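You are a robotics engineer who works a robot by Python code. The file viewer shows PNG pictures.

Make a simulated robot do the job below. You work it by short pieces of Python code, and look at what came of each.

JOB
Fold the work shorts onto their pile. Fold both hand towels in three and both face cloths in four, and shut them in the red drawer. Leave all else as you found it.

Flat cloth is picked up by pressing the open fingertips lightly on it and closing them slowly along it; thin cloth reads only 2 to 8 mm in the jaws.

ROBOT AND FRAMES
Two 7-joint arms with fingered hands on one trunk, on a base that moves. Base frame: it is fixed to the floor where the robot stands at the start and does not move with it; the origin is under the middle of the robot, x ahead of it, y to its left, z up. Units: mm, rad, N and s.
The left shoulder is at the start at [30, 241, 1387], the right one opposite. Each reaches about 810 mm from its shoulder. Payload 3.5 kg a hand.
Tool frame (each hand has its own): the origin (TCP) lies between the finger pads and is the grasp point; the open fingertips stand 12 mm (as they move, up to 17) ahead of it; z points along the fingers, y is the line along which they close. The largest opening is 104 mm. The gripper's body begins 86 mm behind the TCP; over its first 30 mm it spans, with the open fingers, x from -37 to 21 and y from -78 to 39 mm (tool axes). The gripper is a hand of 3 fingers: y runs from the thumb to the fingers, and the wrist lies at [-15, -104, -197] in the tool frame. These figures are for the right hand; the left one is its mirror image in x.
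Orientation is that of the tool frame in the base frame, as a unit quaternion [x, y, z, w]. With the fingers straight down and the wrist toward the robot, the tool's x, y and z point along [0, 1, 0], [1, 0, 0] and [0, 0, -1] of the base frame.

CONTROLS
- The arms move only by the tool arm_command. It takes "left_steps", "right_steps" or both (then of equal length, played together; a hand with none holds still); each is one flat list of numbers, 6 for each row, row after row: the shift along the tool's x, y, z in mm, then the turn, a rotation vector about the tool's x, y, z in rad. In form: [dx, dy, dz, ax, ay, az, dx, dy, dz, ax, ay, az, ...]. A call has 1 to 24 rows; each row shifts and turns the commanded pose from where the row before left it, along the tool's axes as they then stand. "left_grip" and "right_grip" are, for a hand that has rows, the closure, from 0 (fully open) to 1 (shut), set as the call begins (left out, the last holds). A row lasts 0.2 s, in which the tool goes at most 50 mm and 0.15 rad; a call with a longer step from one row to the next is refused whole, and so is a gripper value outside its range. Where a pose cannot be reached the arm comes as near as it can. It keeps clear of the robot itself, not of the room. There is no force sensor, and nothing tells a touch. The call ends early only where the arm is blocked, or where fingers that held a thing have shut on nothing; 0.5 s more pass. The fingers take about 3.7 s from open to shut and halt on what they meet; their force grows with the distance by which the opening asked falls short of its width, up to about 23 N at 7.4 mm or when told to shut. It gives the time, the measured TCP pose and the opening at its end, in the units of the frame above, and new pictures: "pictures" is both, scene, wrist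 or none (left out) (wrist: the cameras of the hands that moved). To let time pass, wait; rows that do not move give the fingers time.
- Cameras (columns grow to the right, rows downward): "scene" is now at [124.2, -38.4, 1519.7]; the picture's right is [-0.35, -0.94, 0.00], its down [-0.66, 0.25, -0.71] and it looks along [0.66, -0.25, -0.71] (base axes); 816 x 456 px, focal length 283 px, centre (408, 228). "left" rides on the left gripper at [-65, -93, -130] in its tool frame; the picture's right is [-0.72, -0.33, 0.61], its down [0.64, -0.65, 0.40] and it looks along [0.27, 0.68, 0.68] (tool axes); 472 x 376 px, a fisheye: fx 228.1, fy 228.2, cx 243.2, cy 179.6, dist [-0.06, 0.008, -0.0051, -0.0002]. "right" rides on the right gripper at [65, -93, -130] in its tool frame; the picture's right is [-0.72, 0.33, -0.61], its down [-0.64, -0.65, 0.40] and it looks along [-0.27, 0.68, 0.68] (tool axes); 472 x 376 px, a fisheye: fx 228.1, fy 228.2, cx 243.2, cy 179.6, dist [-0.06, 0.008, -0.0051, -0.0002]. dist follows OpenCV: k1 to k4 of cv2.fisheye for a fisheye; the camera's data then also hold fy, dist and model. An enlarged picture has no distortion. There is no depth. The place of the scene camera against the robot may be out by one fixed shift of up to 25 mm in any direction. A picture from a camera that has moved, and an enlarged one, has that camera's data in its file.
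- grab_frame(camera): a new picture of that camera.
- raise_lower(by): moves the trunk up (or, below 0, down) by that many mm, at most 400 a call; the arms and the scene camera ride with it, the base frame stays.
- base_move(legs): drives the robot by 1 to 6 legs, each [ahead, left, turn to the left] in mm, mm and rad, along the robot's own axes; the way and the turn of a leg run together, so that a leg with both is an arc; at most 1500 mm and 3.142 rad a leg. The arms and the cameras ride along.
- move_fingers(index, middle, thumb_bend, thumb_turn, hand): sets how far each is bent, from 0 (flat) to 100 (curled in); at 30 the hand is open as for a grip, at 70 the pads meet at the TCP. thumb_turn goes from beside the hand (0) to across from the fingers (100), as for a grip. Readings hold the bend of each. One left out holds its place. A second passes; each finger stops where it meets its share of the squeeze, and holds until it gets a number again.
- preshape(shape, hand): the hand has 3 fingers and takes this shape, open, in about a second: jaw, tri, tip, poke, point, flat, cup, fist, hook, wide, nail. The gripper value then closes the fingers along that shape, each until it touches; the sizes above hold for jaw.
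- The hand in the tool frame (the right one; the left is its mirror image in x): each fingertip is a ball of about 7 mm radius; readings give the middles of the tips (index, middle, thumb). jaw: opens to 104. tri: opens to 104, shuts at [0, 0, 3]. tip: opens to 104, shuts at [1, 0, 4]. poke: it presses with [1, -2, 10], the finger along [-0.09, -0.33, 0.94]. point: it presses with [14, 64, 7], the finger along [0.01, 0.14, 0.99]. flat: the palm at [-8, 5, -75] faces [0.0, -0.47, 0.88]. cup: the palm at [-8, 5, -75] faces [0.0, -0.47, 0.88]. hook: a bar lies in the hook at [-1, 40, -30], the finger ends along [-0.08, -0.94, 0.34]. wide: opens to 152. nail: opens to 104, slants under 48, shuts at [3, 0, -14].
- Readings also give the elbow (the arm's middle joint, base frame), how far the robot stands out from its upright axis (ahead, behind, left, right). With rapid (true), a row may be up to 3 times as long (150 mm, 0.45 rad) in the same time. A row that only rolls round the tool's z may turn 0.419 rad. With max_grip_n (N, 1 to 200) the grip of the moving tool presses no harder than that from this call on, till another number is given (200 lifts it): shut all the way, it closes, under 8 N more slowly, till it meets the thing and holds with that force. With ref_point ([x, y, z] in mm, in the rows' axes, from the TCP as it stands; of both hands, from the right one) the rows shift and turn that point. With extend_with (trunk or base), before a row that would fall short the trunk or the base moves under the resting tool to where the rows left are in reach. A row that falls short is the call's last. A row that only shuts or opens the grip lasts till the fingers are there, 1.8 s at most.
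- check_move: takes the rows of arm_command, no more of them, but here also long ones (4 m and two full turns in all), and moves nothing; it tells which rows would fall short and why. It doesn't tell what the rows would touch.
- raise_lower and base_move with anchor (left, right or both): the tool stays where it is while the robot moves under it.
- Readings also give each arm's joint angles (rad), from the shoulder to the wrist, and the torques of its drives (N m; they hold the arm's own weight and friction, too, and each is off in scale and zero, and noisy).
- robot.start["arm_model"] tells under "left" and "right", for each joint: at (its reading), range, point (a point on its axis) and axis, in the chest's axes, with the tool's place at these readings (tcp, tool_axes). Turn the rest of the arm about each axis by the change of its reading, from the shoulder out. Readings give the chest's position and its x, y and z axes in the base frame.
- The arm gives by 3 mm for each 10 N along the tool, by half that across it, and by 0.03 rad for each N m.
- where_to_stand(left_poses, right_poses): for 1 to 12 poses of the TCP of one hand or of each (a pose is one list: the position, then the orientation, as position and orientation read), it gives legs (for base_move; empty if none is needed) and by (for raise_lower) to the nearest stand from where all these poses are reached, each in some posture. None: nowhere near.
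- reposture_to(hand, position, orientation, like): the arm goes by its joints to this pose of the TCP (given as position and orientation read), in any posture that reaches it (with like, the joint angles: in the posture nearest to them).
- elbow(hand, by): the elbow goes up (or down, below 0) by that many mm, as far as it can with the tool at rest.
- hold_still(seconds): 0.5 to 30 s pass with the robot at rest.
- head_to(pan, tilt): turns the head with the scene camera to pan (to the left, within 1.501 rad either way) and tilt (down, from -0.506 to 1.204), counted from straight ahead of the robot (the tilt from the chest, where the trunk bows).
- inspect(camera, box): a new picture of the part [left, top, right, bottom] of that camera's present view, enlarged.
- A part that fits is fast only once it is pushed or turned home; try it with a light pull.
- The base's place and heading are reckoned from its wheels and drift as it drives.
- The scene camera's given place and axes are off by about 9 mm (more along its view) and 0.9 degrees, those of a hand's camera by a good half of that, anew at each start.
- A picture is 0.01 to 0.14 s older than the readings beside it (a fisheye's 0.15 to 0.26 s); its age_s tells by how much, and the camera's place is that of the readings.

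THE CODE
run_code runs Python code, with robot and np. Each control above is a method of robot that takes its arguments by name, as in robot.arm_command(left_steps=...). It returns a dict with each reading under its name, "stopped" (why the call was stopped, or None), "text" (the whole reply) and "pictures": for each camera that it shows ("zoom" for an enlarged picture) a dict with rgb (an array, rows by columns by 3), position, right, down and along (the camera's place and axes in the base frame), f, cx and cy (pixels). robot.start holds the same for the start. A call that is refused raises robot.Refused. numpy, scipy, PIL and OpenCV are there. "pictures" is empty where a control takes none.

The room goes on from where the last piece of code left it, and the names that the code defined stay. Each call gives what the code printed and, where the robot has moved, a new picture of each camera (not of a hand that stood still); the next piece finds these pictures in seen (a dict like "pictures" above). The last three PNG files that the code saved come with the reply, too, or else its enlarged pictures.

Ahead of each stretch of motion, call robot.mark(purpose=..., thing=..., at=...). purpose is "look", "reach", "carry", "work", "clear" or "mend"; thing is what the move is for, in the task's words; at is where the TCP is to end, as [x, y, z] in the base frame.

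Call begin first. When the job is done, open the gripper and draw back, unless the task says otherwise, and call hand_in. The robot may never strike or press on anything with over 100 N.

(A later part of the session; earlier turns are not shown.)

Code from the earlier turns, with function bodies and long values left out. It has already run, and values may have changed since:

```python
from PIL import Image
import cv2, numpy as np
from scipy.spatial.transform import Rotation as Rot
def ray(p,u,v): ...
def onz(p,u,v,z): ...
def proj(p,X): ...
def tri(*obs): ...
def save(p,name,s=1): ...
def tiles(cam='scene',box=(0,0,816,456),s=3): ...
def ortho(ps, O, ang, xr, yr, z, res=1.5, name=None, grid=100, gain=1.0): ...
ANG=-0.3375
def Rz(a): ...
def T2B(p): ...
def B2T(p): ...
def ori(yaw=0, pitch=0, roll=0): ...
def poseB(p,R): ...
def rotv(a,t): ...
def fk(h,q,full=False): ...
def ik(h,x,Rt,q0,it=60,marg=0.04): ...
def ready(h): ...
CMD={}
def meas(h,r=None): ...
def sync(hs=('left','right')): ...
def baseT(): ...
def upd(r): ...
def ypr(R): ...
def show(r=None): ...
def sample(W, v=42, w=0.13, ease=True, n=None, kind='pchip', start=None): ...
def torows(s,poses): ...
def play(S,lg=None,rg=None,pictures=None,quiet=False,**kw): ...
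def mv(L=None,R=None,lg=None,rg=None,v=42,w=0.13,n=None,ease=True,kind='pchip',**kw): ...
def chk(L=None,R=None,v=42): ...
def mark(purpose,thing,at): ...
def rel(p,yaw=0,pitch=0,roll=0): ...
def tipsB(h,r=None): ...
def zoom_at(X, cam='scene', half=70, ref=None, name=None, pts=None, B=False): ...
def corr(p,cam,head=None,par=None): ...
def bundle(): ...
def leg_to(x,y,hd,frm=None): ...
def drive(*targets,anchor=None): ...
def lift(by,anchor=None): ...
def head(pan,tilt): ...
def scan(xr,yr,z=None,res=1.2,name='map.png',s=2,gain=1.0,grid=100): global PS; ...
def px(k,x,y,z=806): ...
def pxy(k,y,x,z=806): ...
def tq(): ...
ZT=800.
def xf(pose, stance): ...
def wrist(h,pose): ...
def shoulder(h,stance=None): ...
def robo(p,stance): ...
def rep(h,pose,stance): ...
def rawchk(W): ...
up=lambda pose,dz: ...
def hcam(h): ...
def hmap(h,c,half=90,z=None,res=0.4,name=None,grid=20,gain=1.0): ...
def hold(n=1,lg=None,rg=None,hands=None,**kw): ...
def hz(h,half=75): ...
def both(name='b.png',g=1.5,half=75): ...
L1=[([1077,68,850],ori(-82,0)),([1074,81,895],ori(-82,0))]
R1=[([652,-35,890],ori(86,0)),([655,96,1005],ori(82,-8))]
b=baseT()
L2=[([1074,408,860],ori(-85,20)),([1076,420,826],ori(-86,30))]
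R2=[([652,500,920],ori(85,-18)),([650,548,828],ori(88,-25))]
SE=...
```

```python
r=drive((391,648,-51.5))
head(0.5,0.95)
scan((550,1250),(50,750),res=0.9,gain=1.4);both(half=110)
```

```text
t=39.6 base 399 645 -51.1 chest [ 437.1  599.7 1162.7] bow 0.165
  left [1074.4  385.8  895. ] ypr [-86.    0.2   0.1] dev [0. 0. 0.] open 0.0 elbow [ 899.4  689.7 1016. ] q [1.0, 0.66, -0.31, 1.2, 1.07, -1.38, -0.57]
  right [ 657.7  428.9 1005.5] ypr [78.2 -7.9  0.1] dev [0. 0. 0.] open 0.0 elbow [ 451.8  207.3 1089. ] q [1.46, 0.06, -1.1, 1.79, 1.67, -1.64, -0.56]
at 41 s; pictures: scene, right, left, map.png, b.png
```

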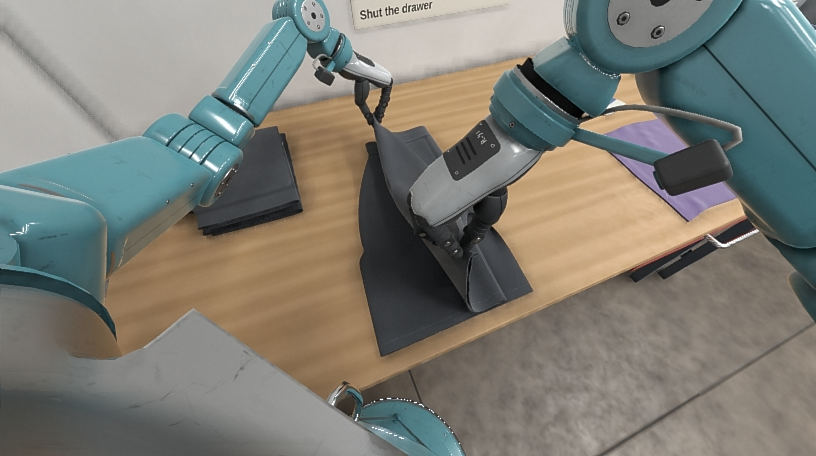

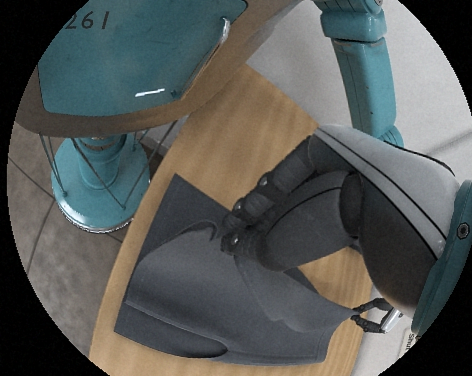

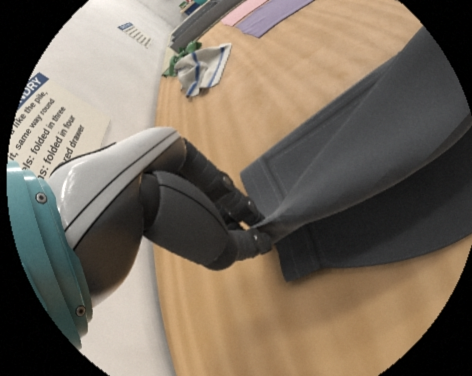

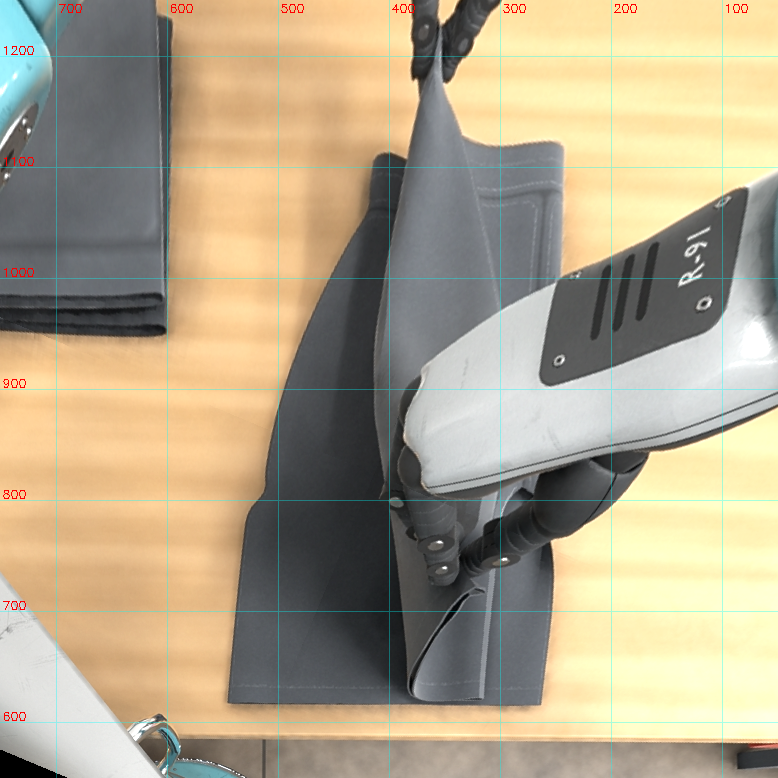

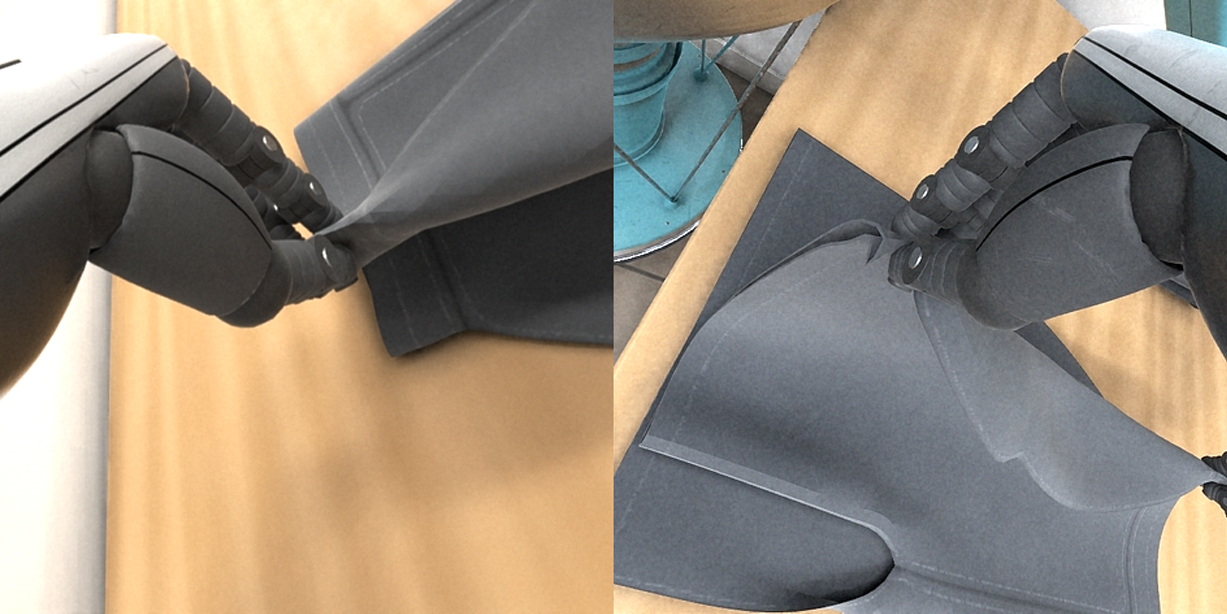

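```python
L3=[([1079,320,945],ori(-80,18)),([1082,258,962],ori(-76,32))]
R3=[([648,360,1060],ori(74,5)),([642,295,1078],ori(70,12))]
L4=[([1082,330,888],ori(-82,30)),([1080,388,832],ori(-86,30))]
R4=[([642,420,950],ori(80,-10)),([642,532,835],ori(88,-25))]
rawchk({'left':L3+L4,'right':R3+R4})
for a_,b_ in zip(L3+L4,R3+R4):print(np.linalg.norm(np.array(a_[0])-b_[0]))
```

```text
every row is in reach

447.8682842086499
456.53586934653885
453.36960639195917
461.0737468128065
at 41 s; pictures: scene
```

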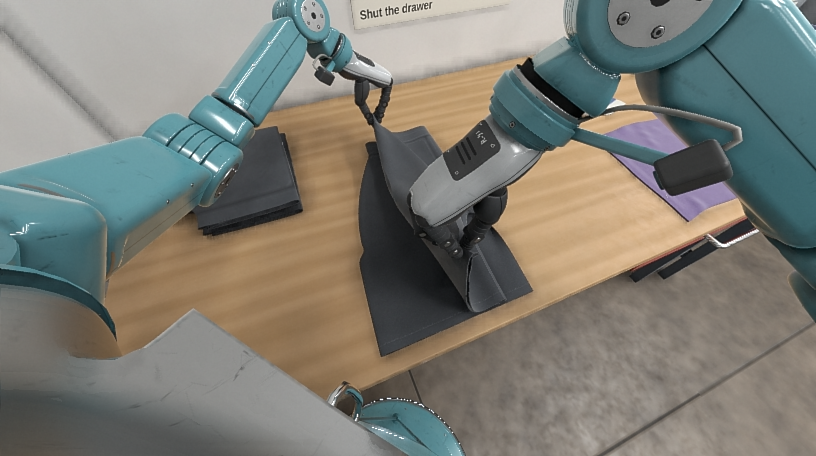

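```python
L3=[([1076,320,945],ori(-80,18)),([1078,258,962],ori(-76,32))]
R3=[([650,360,1058],ori(74,5)),([649,295,1076],ori(70,12))]
mark('mend','work shorts',R3[-1][0])
r=mv(L3,R3,v=25);both(half=120)
scan((550,1250),(50,750),res=0.9,gain=1.4);
```

```text
t=42.9 base 399 646 -51.1 chest [ 437.2  599.6 1162. ] bow 0.165
  left [1077.8  258.4  961.5] ypr [-75.9  31.7   0.1] dev [-0.2  0.4 -0.5] open 0.0 elbow [871.2 649.1 986. ] q [0.96, 0.46, -0.18, 1.24, 1.01, -0.88, -0.5]
  right [ 649.   294.7 1075.7] ypr [70.  11.9 -0.1] dev [ 0.  -0.3 -0.3] open 0.0 elbow [ 378.3  160.3 1097. ] q [1.46, 0.34, -0.84, 1.54, 1.98, -1.68, -0.85]
at 43 s; pictures: scene, right, left, b.png, map.png
```

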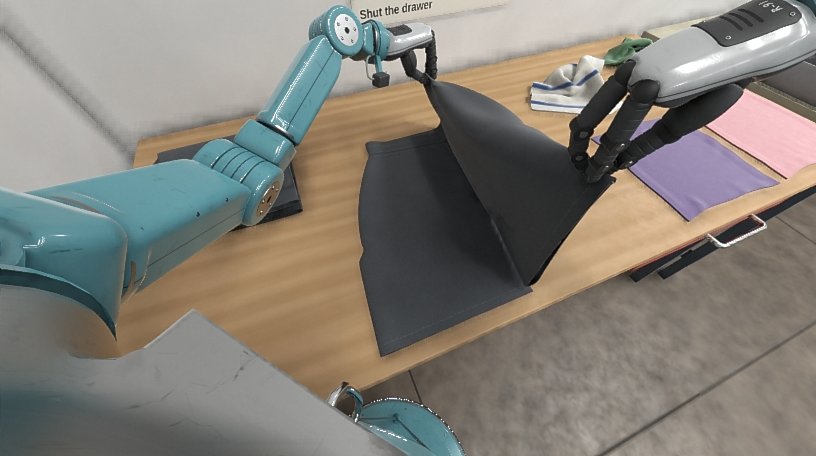

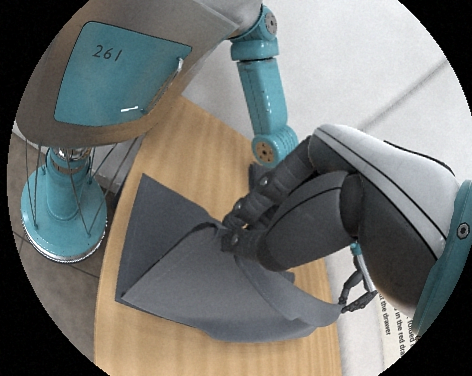

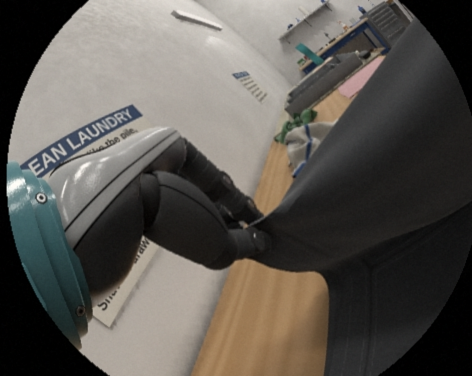

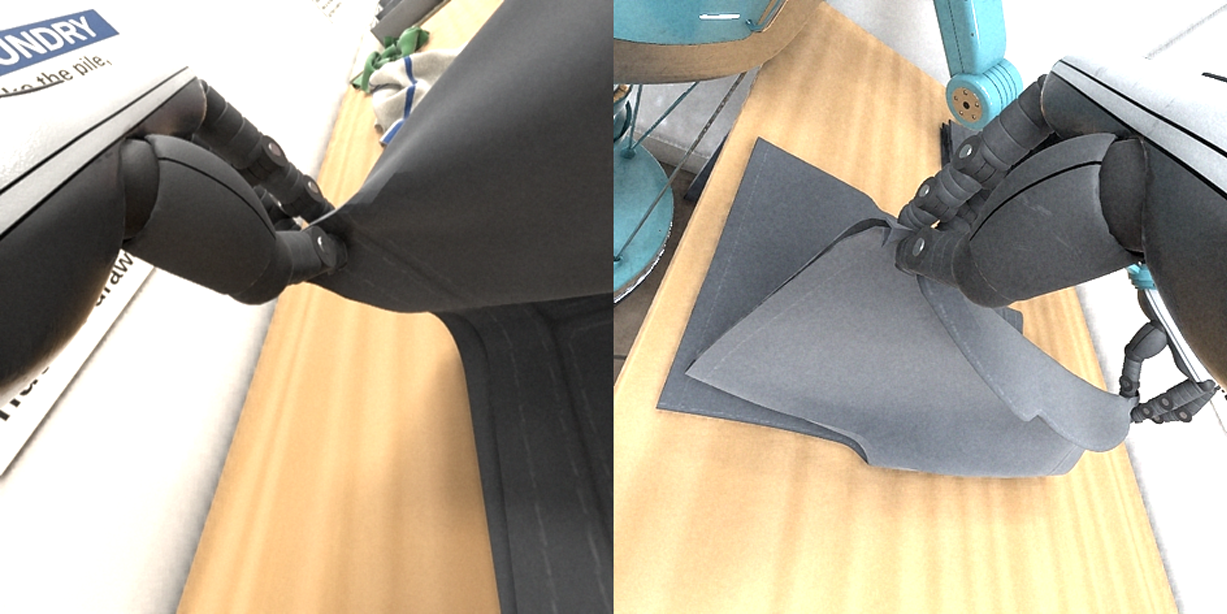

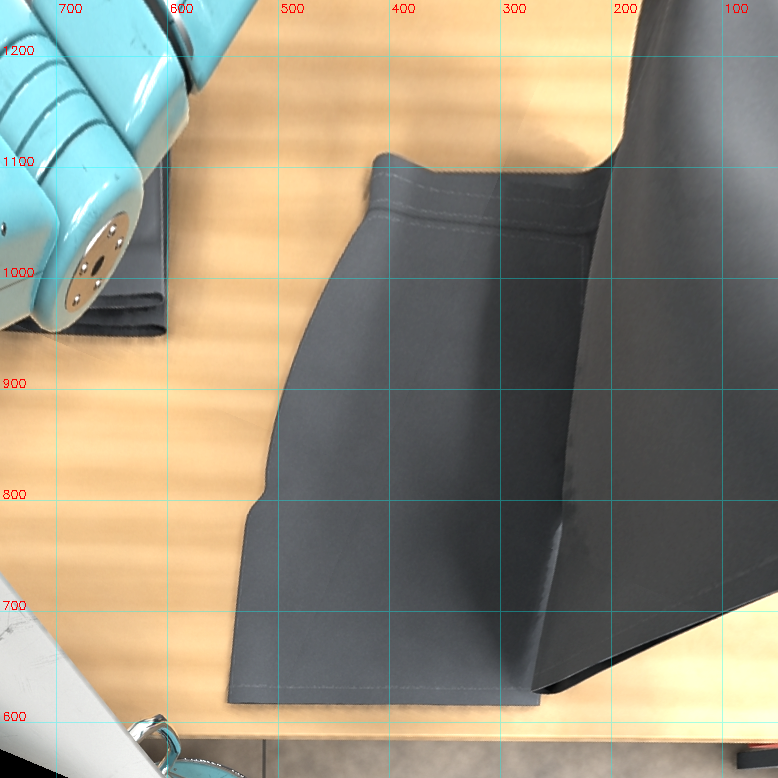

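```python
L4=[([1078,318,895],ori(-82,32)),([1078,375,842],ori(-86,32))]
R4=[([649,412,958],ori(80,-10)),([650,510,855],ori(88,-28))]
mark('work','work shorts',R4[-1][0])
r=mv(L4,R4,v=22);both(half=120)
scan((550,1250),(50,750),res=0.9,gain=1.4,z=808);
```

```text
t=46.8 base 399 646 -51.1 chest [ 436.9  599.7 1162.6] bow 0.165
  left [1077.6  375.2  842. ] ypr [-86.1  32.1   0.1] dev [-0.4  0.2 -0. ] open 0.0 elbow [850.3 729.7 945. ] q [0.62, 0.57, 0.02, 1.17, 1.51, -0.96, -1.13]
  right [650.3 509.6 854.9] ypr [ 88.  -28.1  -0.1] dev [ 0.3 -0.4 -0.1] open 0.0 elbow [ 504.1  281.8 1060. ] q [1.39, -0.22, -1.61, 1.74, 1.31, -1.53, -0.48]
at 47 s; pictures: scene, right, left, b.png, map.png
```

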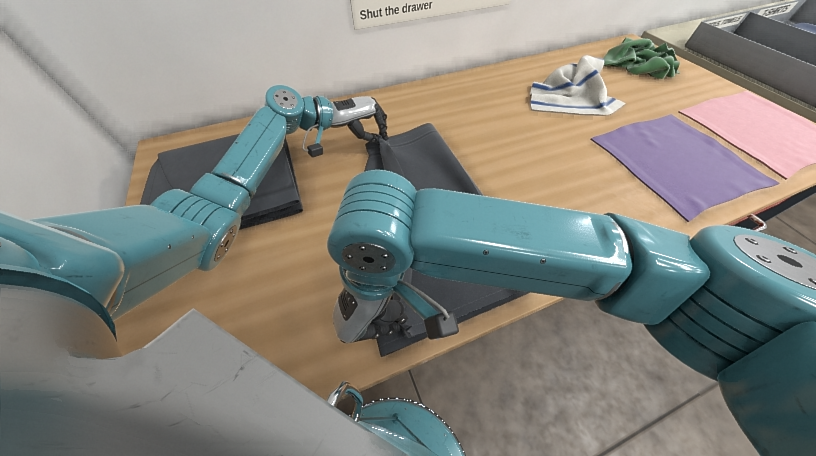

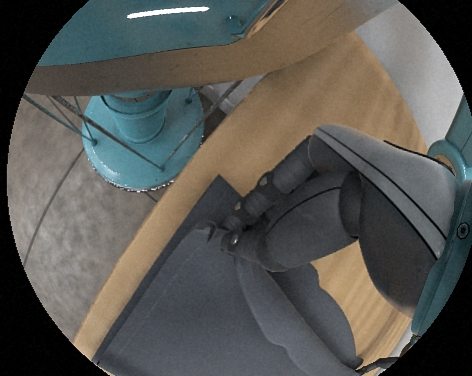

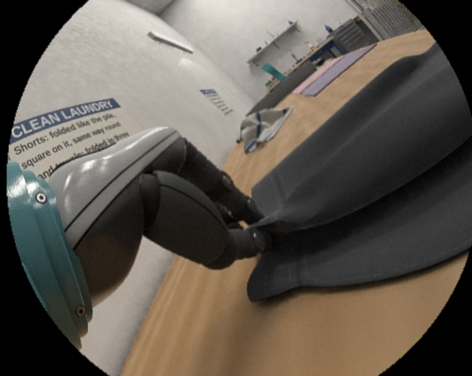

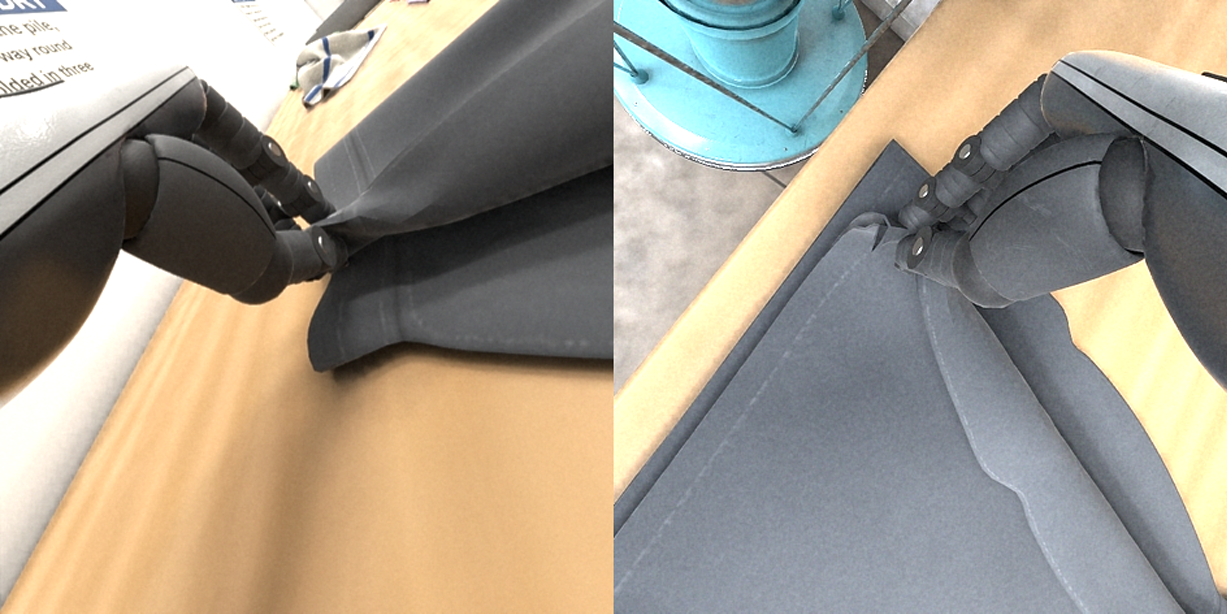

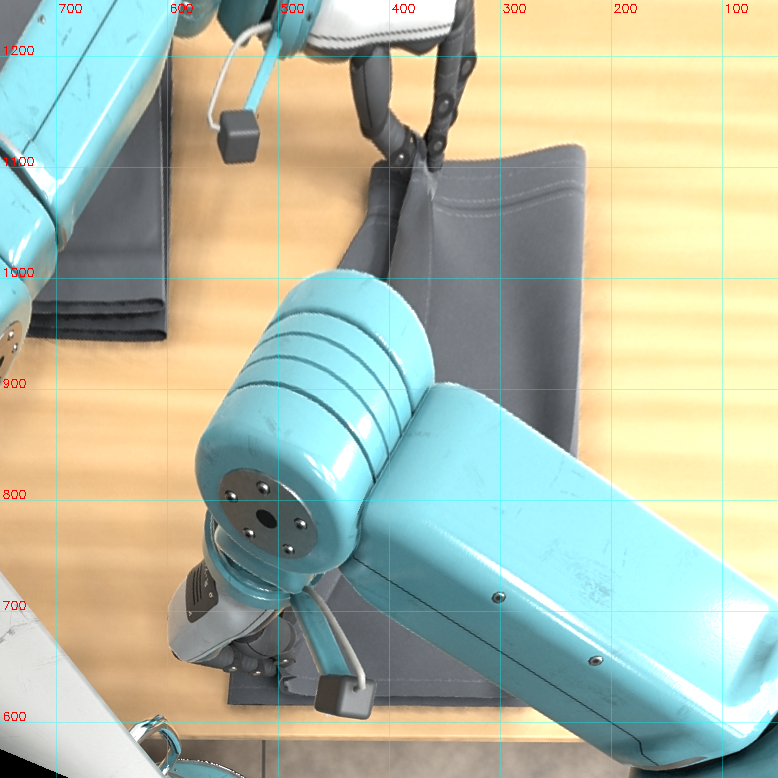

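```python
L5=[([1077,390,829],ori(-86,34))];R5=[([649,531,829],ori(88,-30))]
mv(L5,R5,v=12,quiet=True)
mark('clear','work shorts',[660,560,920])
hold(4,lg=0.72,rg=0.72,quiet=True)
r=mv([([1077,420,858],ori(-86,30)),([1060,450,930],ori(-70,15))],[([652,556,858],ori(88,-28)),([680,540,930],ori(70,-10))],v=25)
scan((550,1250),(50,750),res=0.9,gain=1.4,z=808);
```

```text
!! time: 50.7
left_position: [1153.4, 35.4, 851.5]
left_orientation: [0.955, -0.13, -0.035, 0.263]
left_opening: 31.4
left_shape: jaw
left_bend: [59.0, 59.0, 58.0, 100.0]
left_fingertips: [[-6.3, 21.5, 4.3], [11.3, 21.3, 3.8], [-0.1, -23.2, 2.8]]
left_joint angles: [0.52, 0.644, 0.082, 1.285, 1.541, -0.997, -1.075]
left_joint torques: [8.98, 7.03, 2.69, 2.55, 0.97, 0.41, 0.0]
left_elbow: [1053.0, 440.0, 945.0]
right_position: [791.6, 295.5, 836.4]
right_orientation: [0.178, 0.95, -0.251, -0.049]
right_opening: 30.4
right_shape: jaw
right_bend: [59.0, 59.0, 59.0, 100.0]
right_fingertips: [[5.5, 23
t=50.7 base 399 646 -51.1 chest [ 436.8  600.  1163.2] bow 0.164
  left [1076.6  415.3  851.5] ypr [-86.2  30.8   0.1] dev [ 16.6 -34.7 -78.5] open 31.4 elbow [847.9 763.9 945. ] q [0.52, 0.64, 0.08, 1.28, 1.54, -1.0, -1.08]
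  right [649.1 541.  836.4] ypr [ 88.2 -29.6   0.2] dev [-30.9   1.  -93.6] open 30.4 elbow [ 510.2  315.8 1033. ] q [1.26, -0.31, -1.62, 1.68, 1.2, -1.6, -0.46]
at 51 s; pictures: scene, right, left, map.png
```

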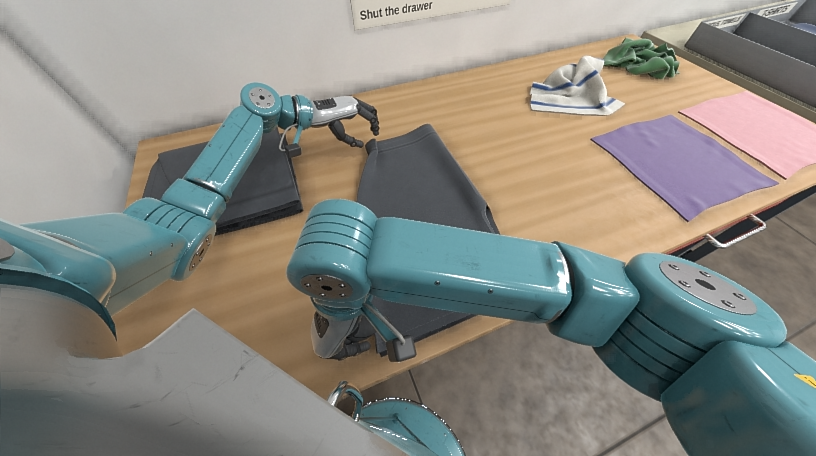

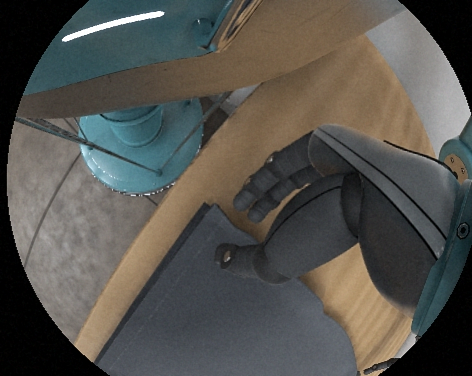

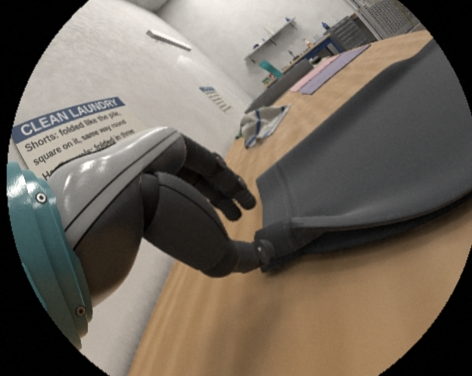

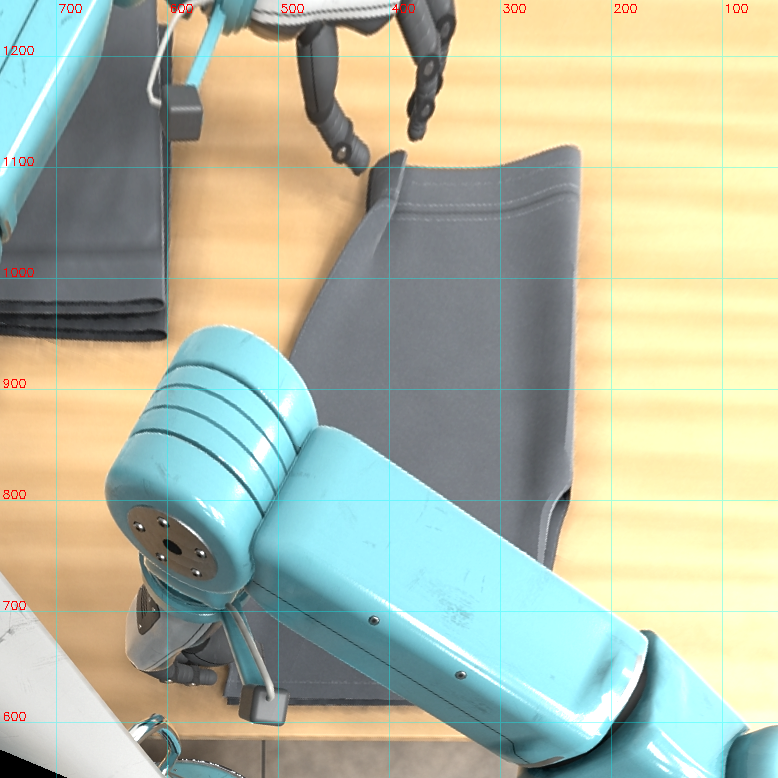

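```python
def play(S,lg=None,rg=None,pictures=None,quiet=False,**kw):
    N=len(next(iter(S.values())));nch=int(np.ceil(N/24));sz=int(np.ceil(N/nch))
    for i in range(0,N,sz):
        a={h+'_steps':torows(CMD[h],S[h][i:i+sz]) for h in S}
        if i==0:
            if lg is not None:a['left_grip']=float(lg)
            if rg is not None:a['right_grip']=float(rg)
        if pictures and i+sz>=N:a['pictures']=pictures
        r=upd(robot.arm_command(**a,**kw))
        for h in S: CMD[h]=S[h][i:i+sz][-1]
        bad=r['stopped'] or any(np.linalg.norm(meas(h)[0]-CMD[h][0])>20 for h in S)
        if bad:
            print('!!',r['text'].split('head pan')[-1][:700]);show(r);sync(S.keys());raise RuntimeError('short')
    if not quiet: show(r)
    return r
def ok(L=None,R=None,v=42,verbose=True,**kw):
    W={}
    if L is not None:W['left']=L
    if R is not None:W['right']=R
    S=sample(W,v);N=len(next(iter(S.values())))
    idx=np.unique(np.linspace(0,N-1,min(N,24)).round().astype(int))
    t=robot.check_move(**{h+'_steps':torows(CMD[h],[S[h][i] for i in idx]) for h in S})['text']
    good=t.startswith('every row')
    if not good and verbose:print(len(idx),'rows:',t.split('left fingertips')[0].split('right fingertips')[0][:800])
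    return good
def go(L=None,R=None,**kw):
    if not ok(L,R): raise RuntimeError('not in reach')
    return mv(L,R,**kw)
SC=(395,325,0)
mark('reach','work shorts',[980,170,930])
Lr=xf(([970,470,930],ori(-20,0)),SC);Rr=xf(([970,170,930],ori(20,0)),SC)
print(Lr[0],Rr[0])
r=go([([1072,430,890],ori(-84,26)),Lr],[([662,522,885],ori(80,-22)),Rr],lg=0.4,rg=0.4)
r=drive(SC)
head(0.0,0.8)
scan((550,1350),(50,1000),res=0.9,gain=1.4,z=808);
```

```text
[872.9 289.3 930. ] [639.3 101.1 930. ]
t=54.8 base 399 646 -51.1 chest [ 437.   599.7 1162.4] bow 0.165
  left [873.8 288.8 930.3] ypr [-71.   -0.1   0.1] dev [ 0.9 -0.5  0.3] open 61.1 elbow [856.  628.9 979. ] q [0.96, 0.4, -0.56, 1.79, 0.61, -1.6, 0.35]
  right [637.3 100.5 929. ] ypr [-31.   -0.2   0.2] dev [-2.  -0.6 -1. ] open 61.7 elbow [ 264.7  142.7 1075. ] q [1.34, 0.72, -1.14, 1.8, 0.93, -1.26, 0.66]
t=57.6 base 395 317 0.5 chest [ 454.3  317.8 1162.5] bow 0.165
  left [969.2 467.5 930.5] ypr [-19.5   0.    0. ] dev [0. 0. 0.] open 61.1 elbow [692.  664.6 979. ] q [0.96, 0.4, -0.56, 1.8, 0.61, -1.6, 0.34]
  right [969.8 165.7 929.6] ypr [20.1 -0.1  0.1] dev [0. 0. 0.] open 61.7 elbow [ 707.3 -100.5 1075. ] q [1.34, 0.72, -1.14, 1.81, 0.92, -1.27, 0.67]
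at 59 s; pictures: scene, right, left, map.png
```

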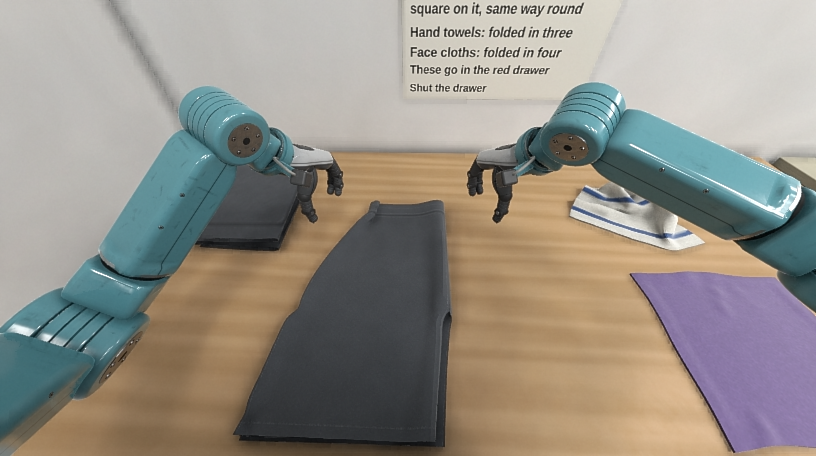

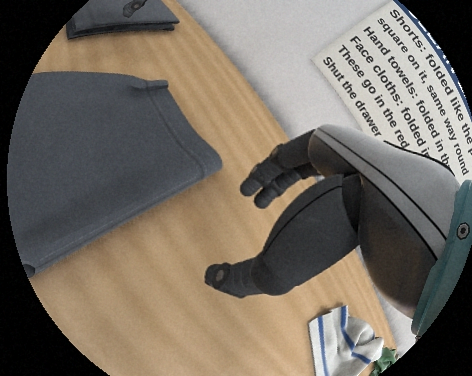

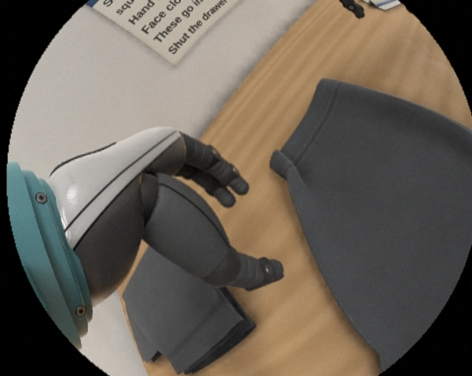

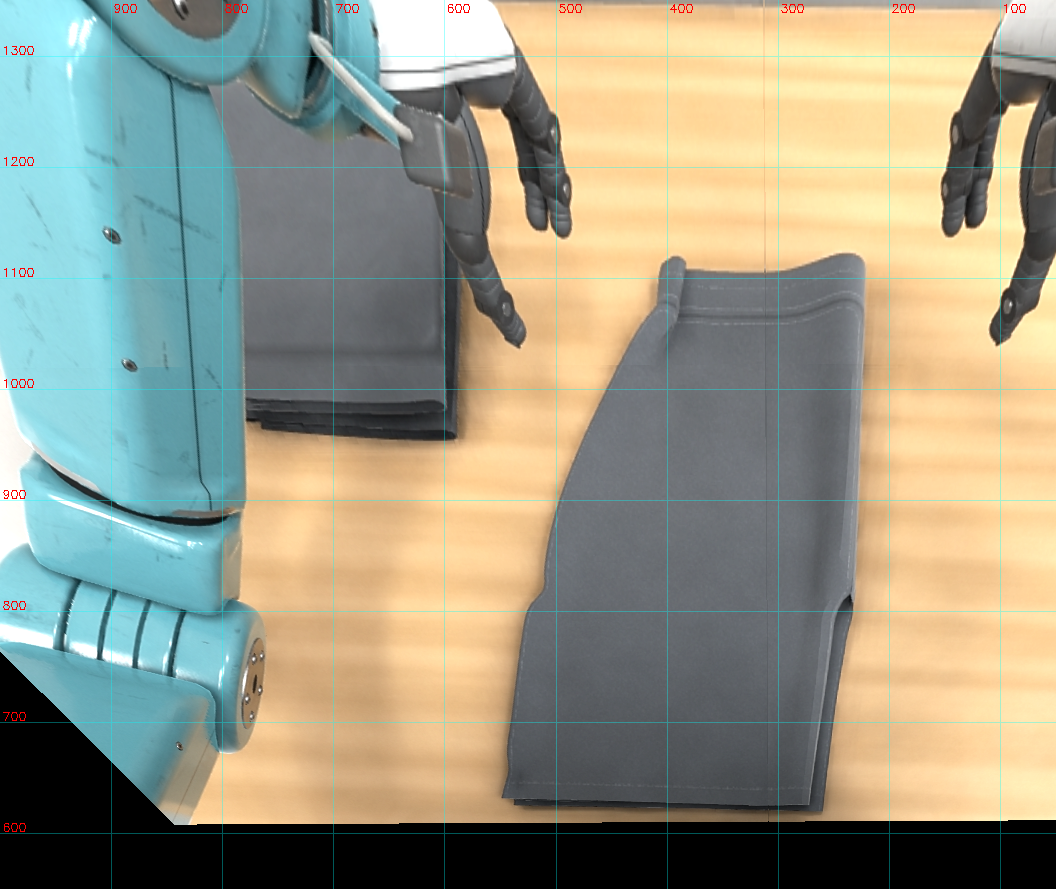

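```python
def G(im,g): return np.clip(im.astype(float)*g,0,255).astype(np.uint8)
zA=zoom_at([1080,320,810],half=68);save(G(zA['rgb'],1.8),'a.png',1.4)
zL=zoom_at([1080,380,810],cam='left',half=45);zR=zoom_at([1080,330,810],cam='right',half=70)
save(np.hstack([G(zL['rgb'],1.8),G(zR['rgb'],1.6)]),'b.png',1.4)
```

```text
at 59 s; pictures: a.png, b.png
```

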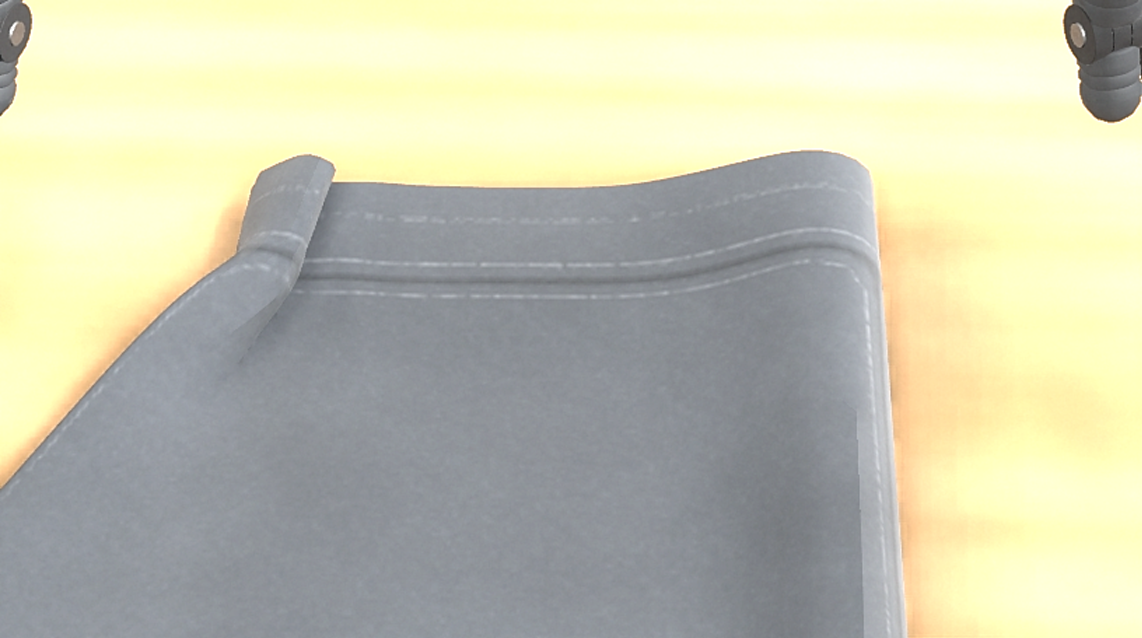

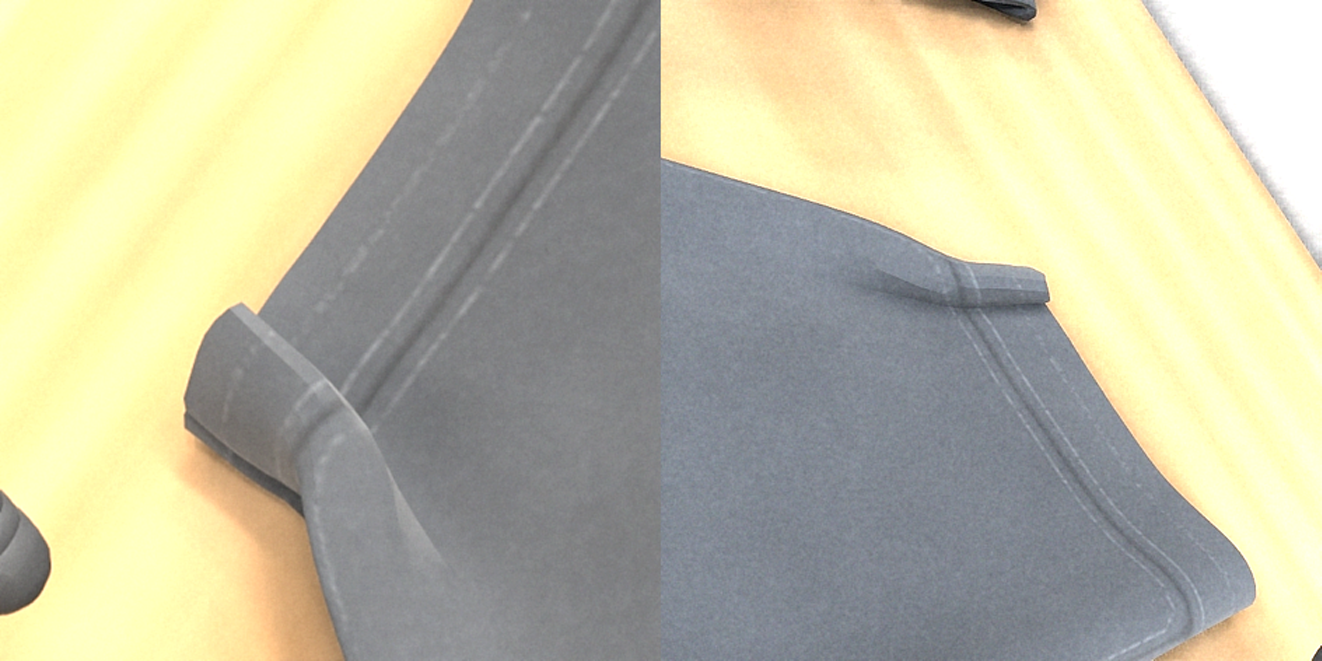

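```python
def hmap(h,c,half=90,z=None,res=0.4,name=None,grid=20,gain=1.0,p=None):
    z=ZT+4 if z is None else z
    p=p or hcam(h)
    ortho([p],(0,0),ANG,(c[0]-half,c[0]+half),(c[1]-half,c[1]+half),z,res=res,name='/tmp/t.bmp',grid=grid,gain=gain)
    im=np.array(Image.open('/tmp/t.bmp'))
    if h!='scene':
      for t in tipsB(h):
        t=B2T(t);cv2.circle(im,(int((c[1]+half-t[1])/res),int((c[0]+half-t[0])/res)),int(7/res),(0,255,0),1)
    if name:save(im,name)
    return im
save(np.hstack([hmap('left',(1060,320),130,z=808,gain=1.6),hmap('right',(1060,320),130,z=808,gain=1.5)]),'a.png')
gL=([1068,378,809],ori(-18,-3));gR=([1068,247,809],ori(18,-3))
print(ok([up(gL,45),gL],[up(gR,45),gR]))
```

```text
True
at 59 s; pictures: scene, a.png
```

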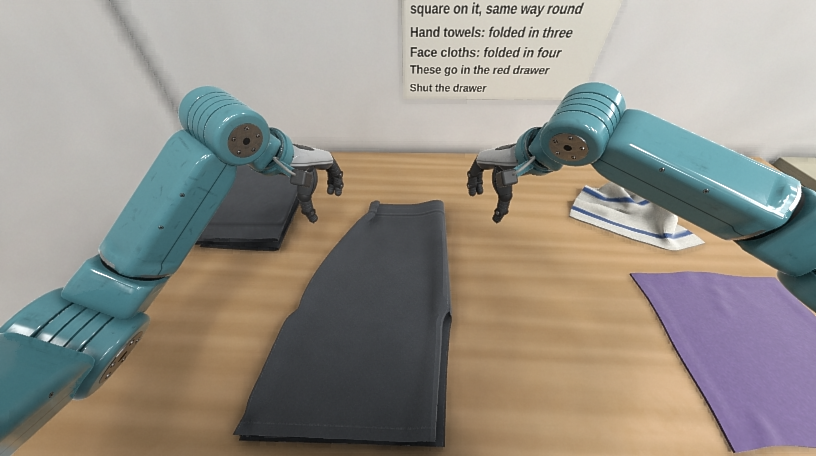

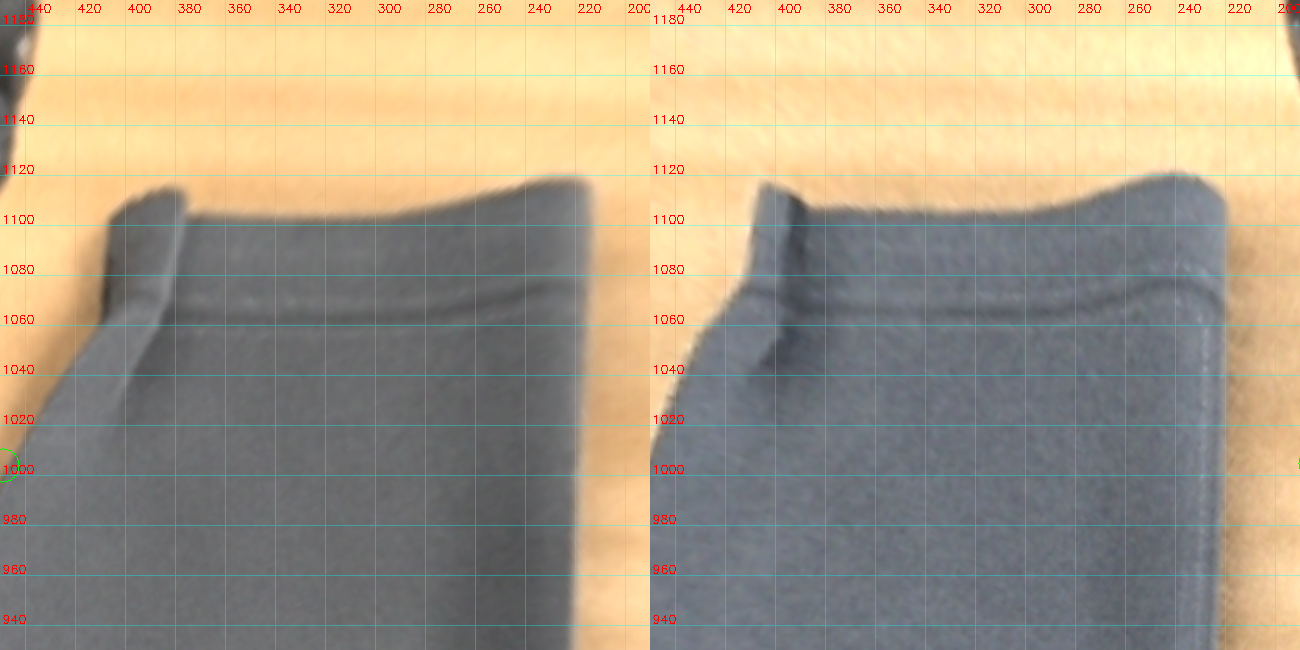

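```python
gL=([1080,375,810.5],ori(-18,-3));gR=([1080,252,810.5],ori(18,-3))
mark('reach','work shorts',gR[0])
go([up(gL,45),up(gL,14)],[up(gR,45),up(gR,14)],quiet=True)
mv([gL],[gR],v=7)
both('a.png',1.6)
hold(12,lg=1,rg=1);tq();both('b.png',1.6)
scan((800,1350),(400,1000),res=0.7,gain=1.6,z=835);
```

```text
t=61.6 base 396 316 0.5 chest [ 454.1  317.3 1162.6] bow 0.164
  left [1080.9  374.9  813.5] ypr [-18.   -2.8   0.1] dev [ 0.9 -0.1  3. ] open 61.1 elbow [ 740.5  532.2 1020. ] q [1.18, -0.03, -0.7, 0.75, 0.46, -1.05, 0.18]
  right [1080.2  251.5  812.1] ypr [18.1 -3.  -0.1] dev [ 0.2 -0.5  1.6] open 61.7 elbow [ 757.1   65.4 1047. ] q [1.32, 0.13, -1.2, 0.82, 0.85, -0.94, 0.39]
t=67.1 base 396 316 0.5 chest [ 453.7  317.2 1162.5] bow 0.164
  left [1079.5  373.6  813.8] ypr [-18.2  -3.1  -0. ] dev [-0.5 -1.4  3.3] open 0.0 elbow [ 740.9  531.3 1020. ] q [1.18, -0.03, -0.7, 0.75, 0.47, -1.06, 0.18]
  right [1079.9  252.6  813.8] ypr [18.2 -2.9  0.1] dev [-0.1  0.6  3.3] open 0.0 elbow [ 758.    65.7 1047. ] q [1.32, 0.13, -1.2, 0.82, 0.85, -0.95, 0.39]
  tq [12.01, -0.97, 1.2, 1.86, -0.4, 0.6, -0.03] [13.14, 0.13, 2.86, 1.43, -0.23, 0.05, -0.04] 
  tips [[-6.2, -0.7, 2.2], [12.4, -2.4, 2.9], [1.1, -19.6, 2.2]] [[6.3, -0.9, 2.8], [-9.8, -3.6, 2.1], [0.7, -17.8, 3.0]]
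at 67 s; pictures: scene, right, left, a.png, b.png, map.png
```

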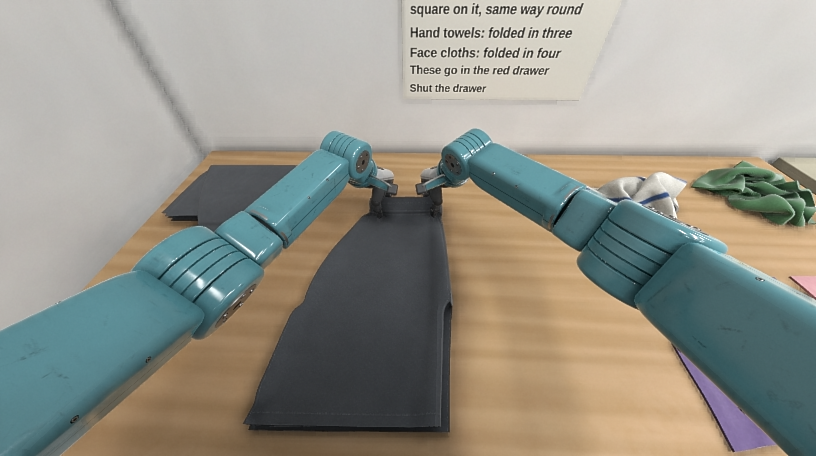

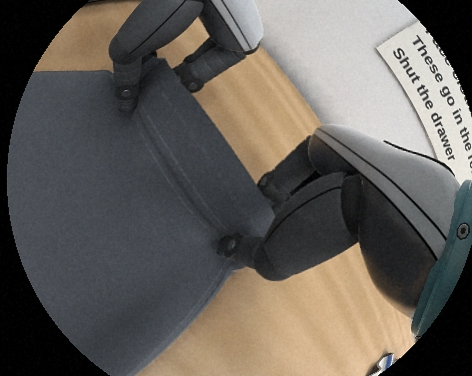

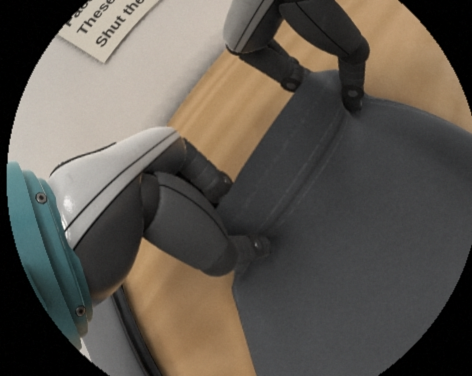

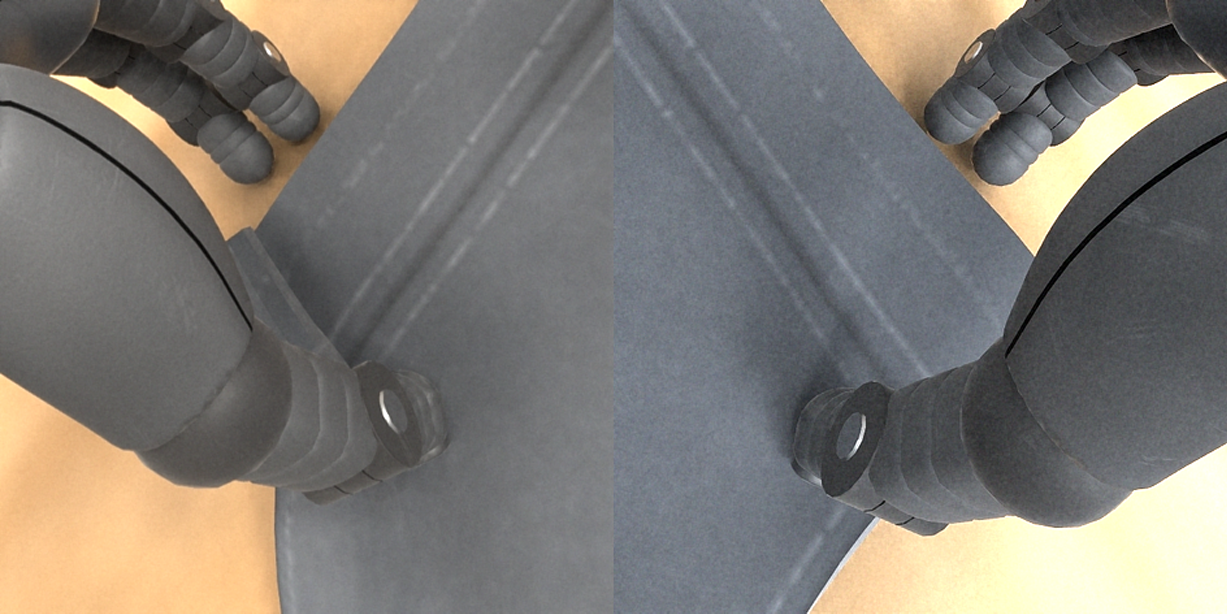

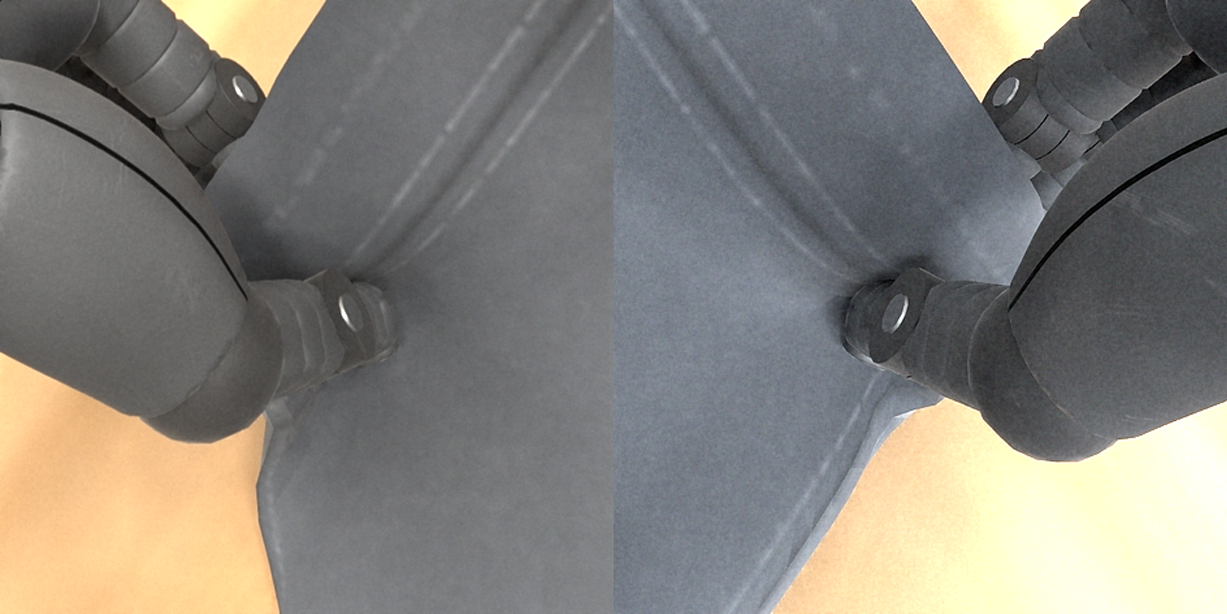

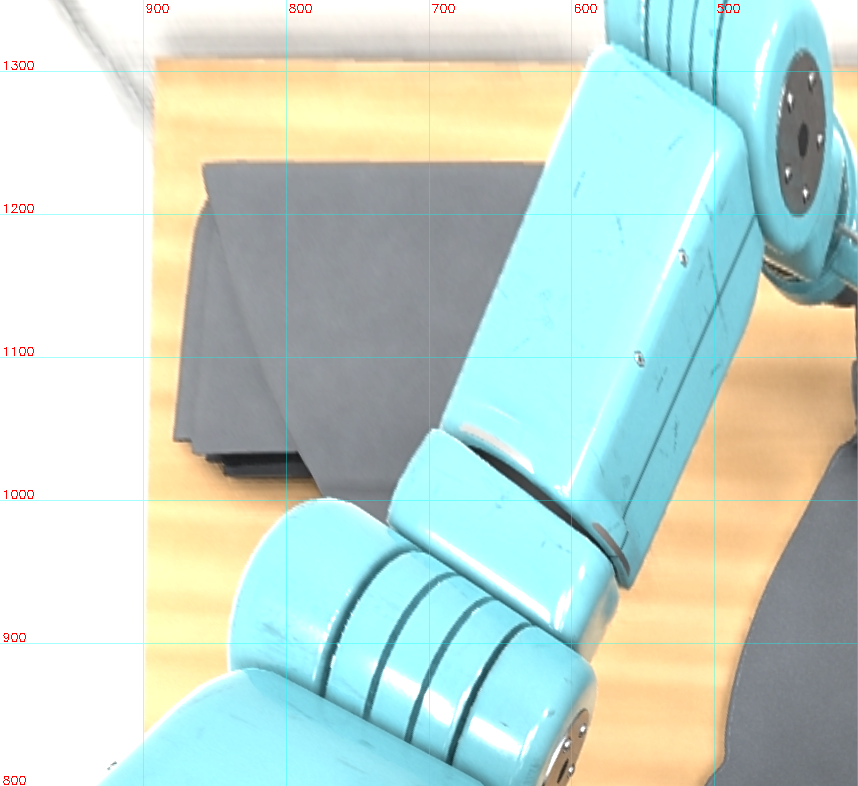

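```python
def Ry(d): return Rot.from_euler('y',-np.radians(d)).as_matrix()
RL0,RR0=gL[1],gR[1]
def pair(x,z,th,y=313.5,d=123.5,dx=0): return ([x+dx,y+d/2,z],Ry(th)@RL0),([x-dx,y-d/2,z],Ry(th)@RR0)
def gop(pts,**kw):
    P=[pair(*p) for p in pts]; return go([p[0] for p in P],[p[1] for p in P],**kw)
mark('carry','work shorts',[980,252,1290])
r=gop([(1072,850,2),(1040,950,14)],v=25)
both('b.png',1.6,half=130)
```

```text
t=69.0 base 396 316 0.5 chest [ 455.   317.1 1162.3] bow 0.165
  left [1039.9  374.1  949.6] ypr [-18.3  10.3   4.3] dev [-0.1 -1.1 -0.4] open 0.0 elbow [727.9 589.3 998. ] q [1.1, 0.16, -0.71, 1.52, 0.34, -1.4, 0.41]
  right [1039.3  251.6  950.3] ypr [18.2 10.1 -4.1] dev [-0.7 -0.1  0.3] open 0.0 elbow [ 751.4  -18.2 1074. ] q [1.4, 0.41, -1.2, 1.56, 0.64, -1.23, 0.77]
at 69 s; pictures: scene, right, left, b.png
```

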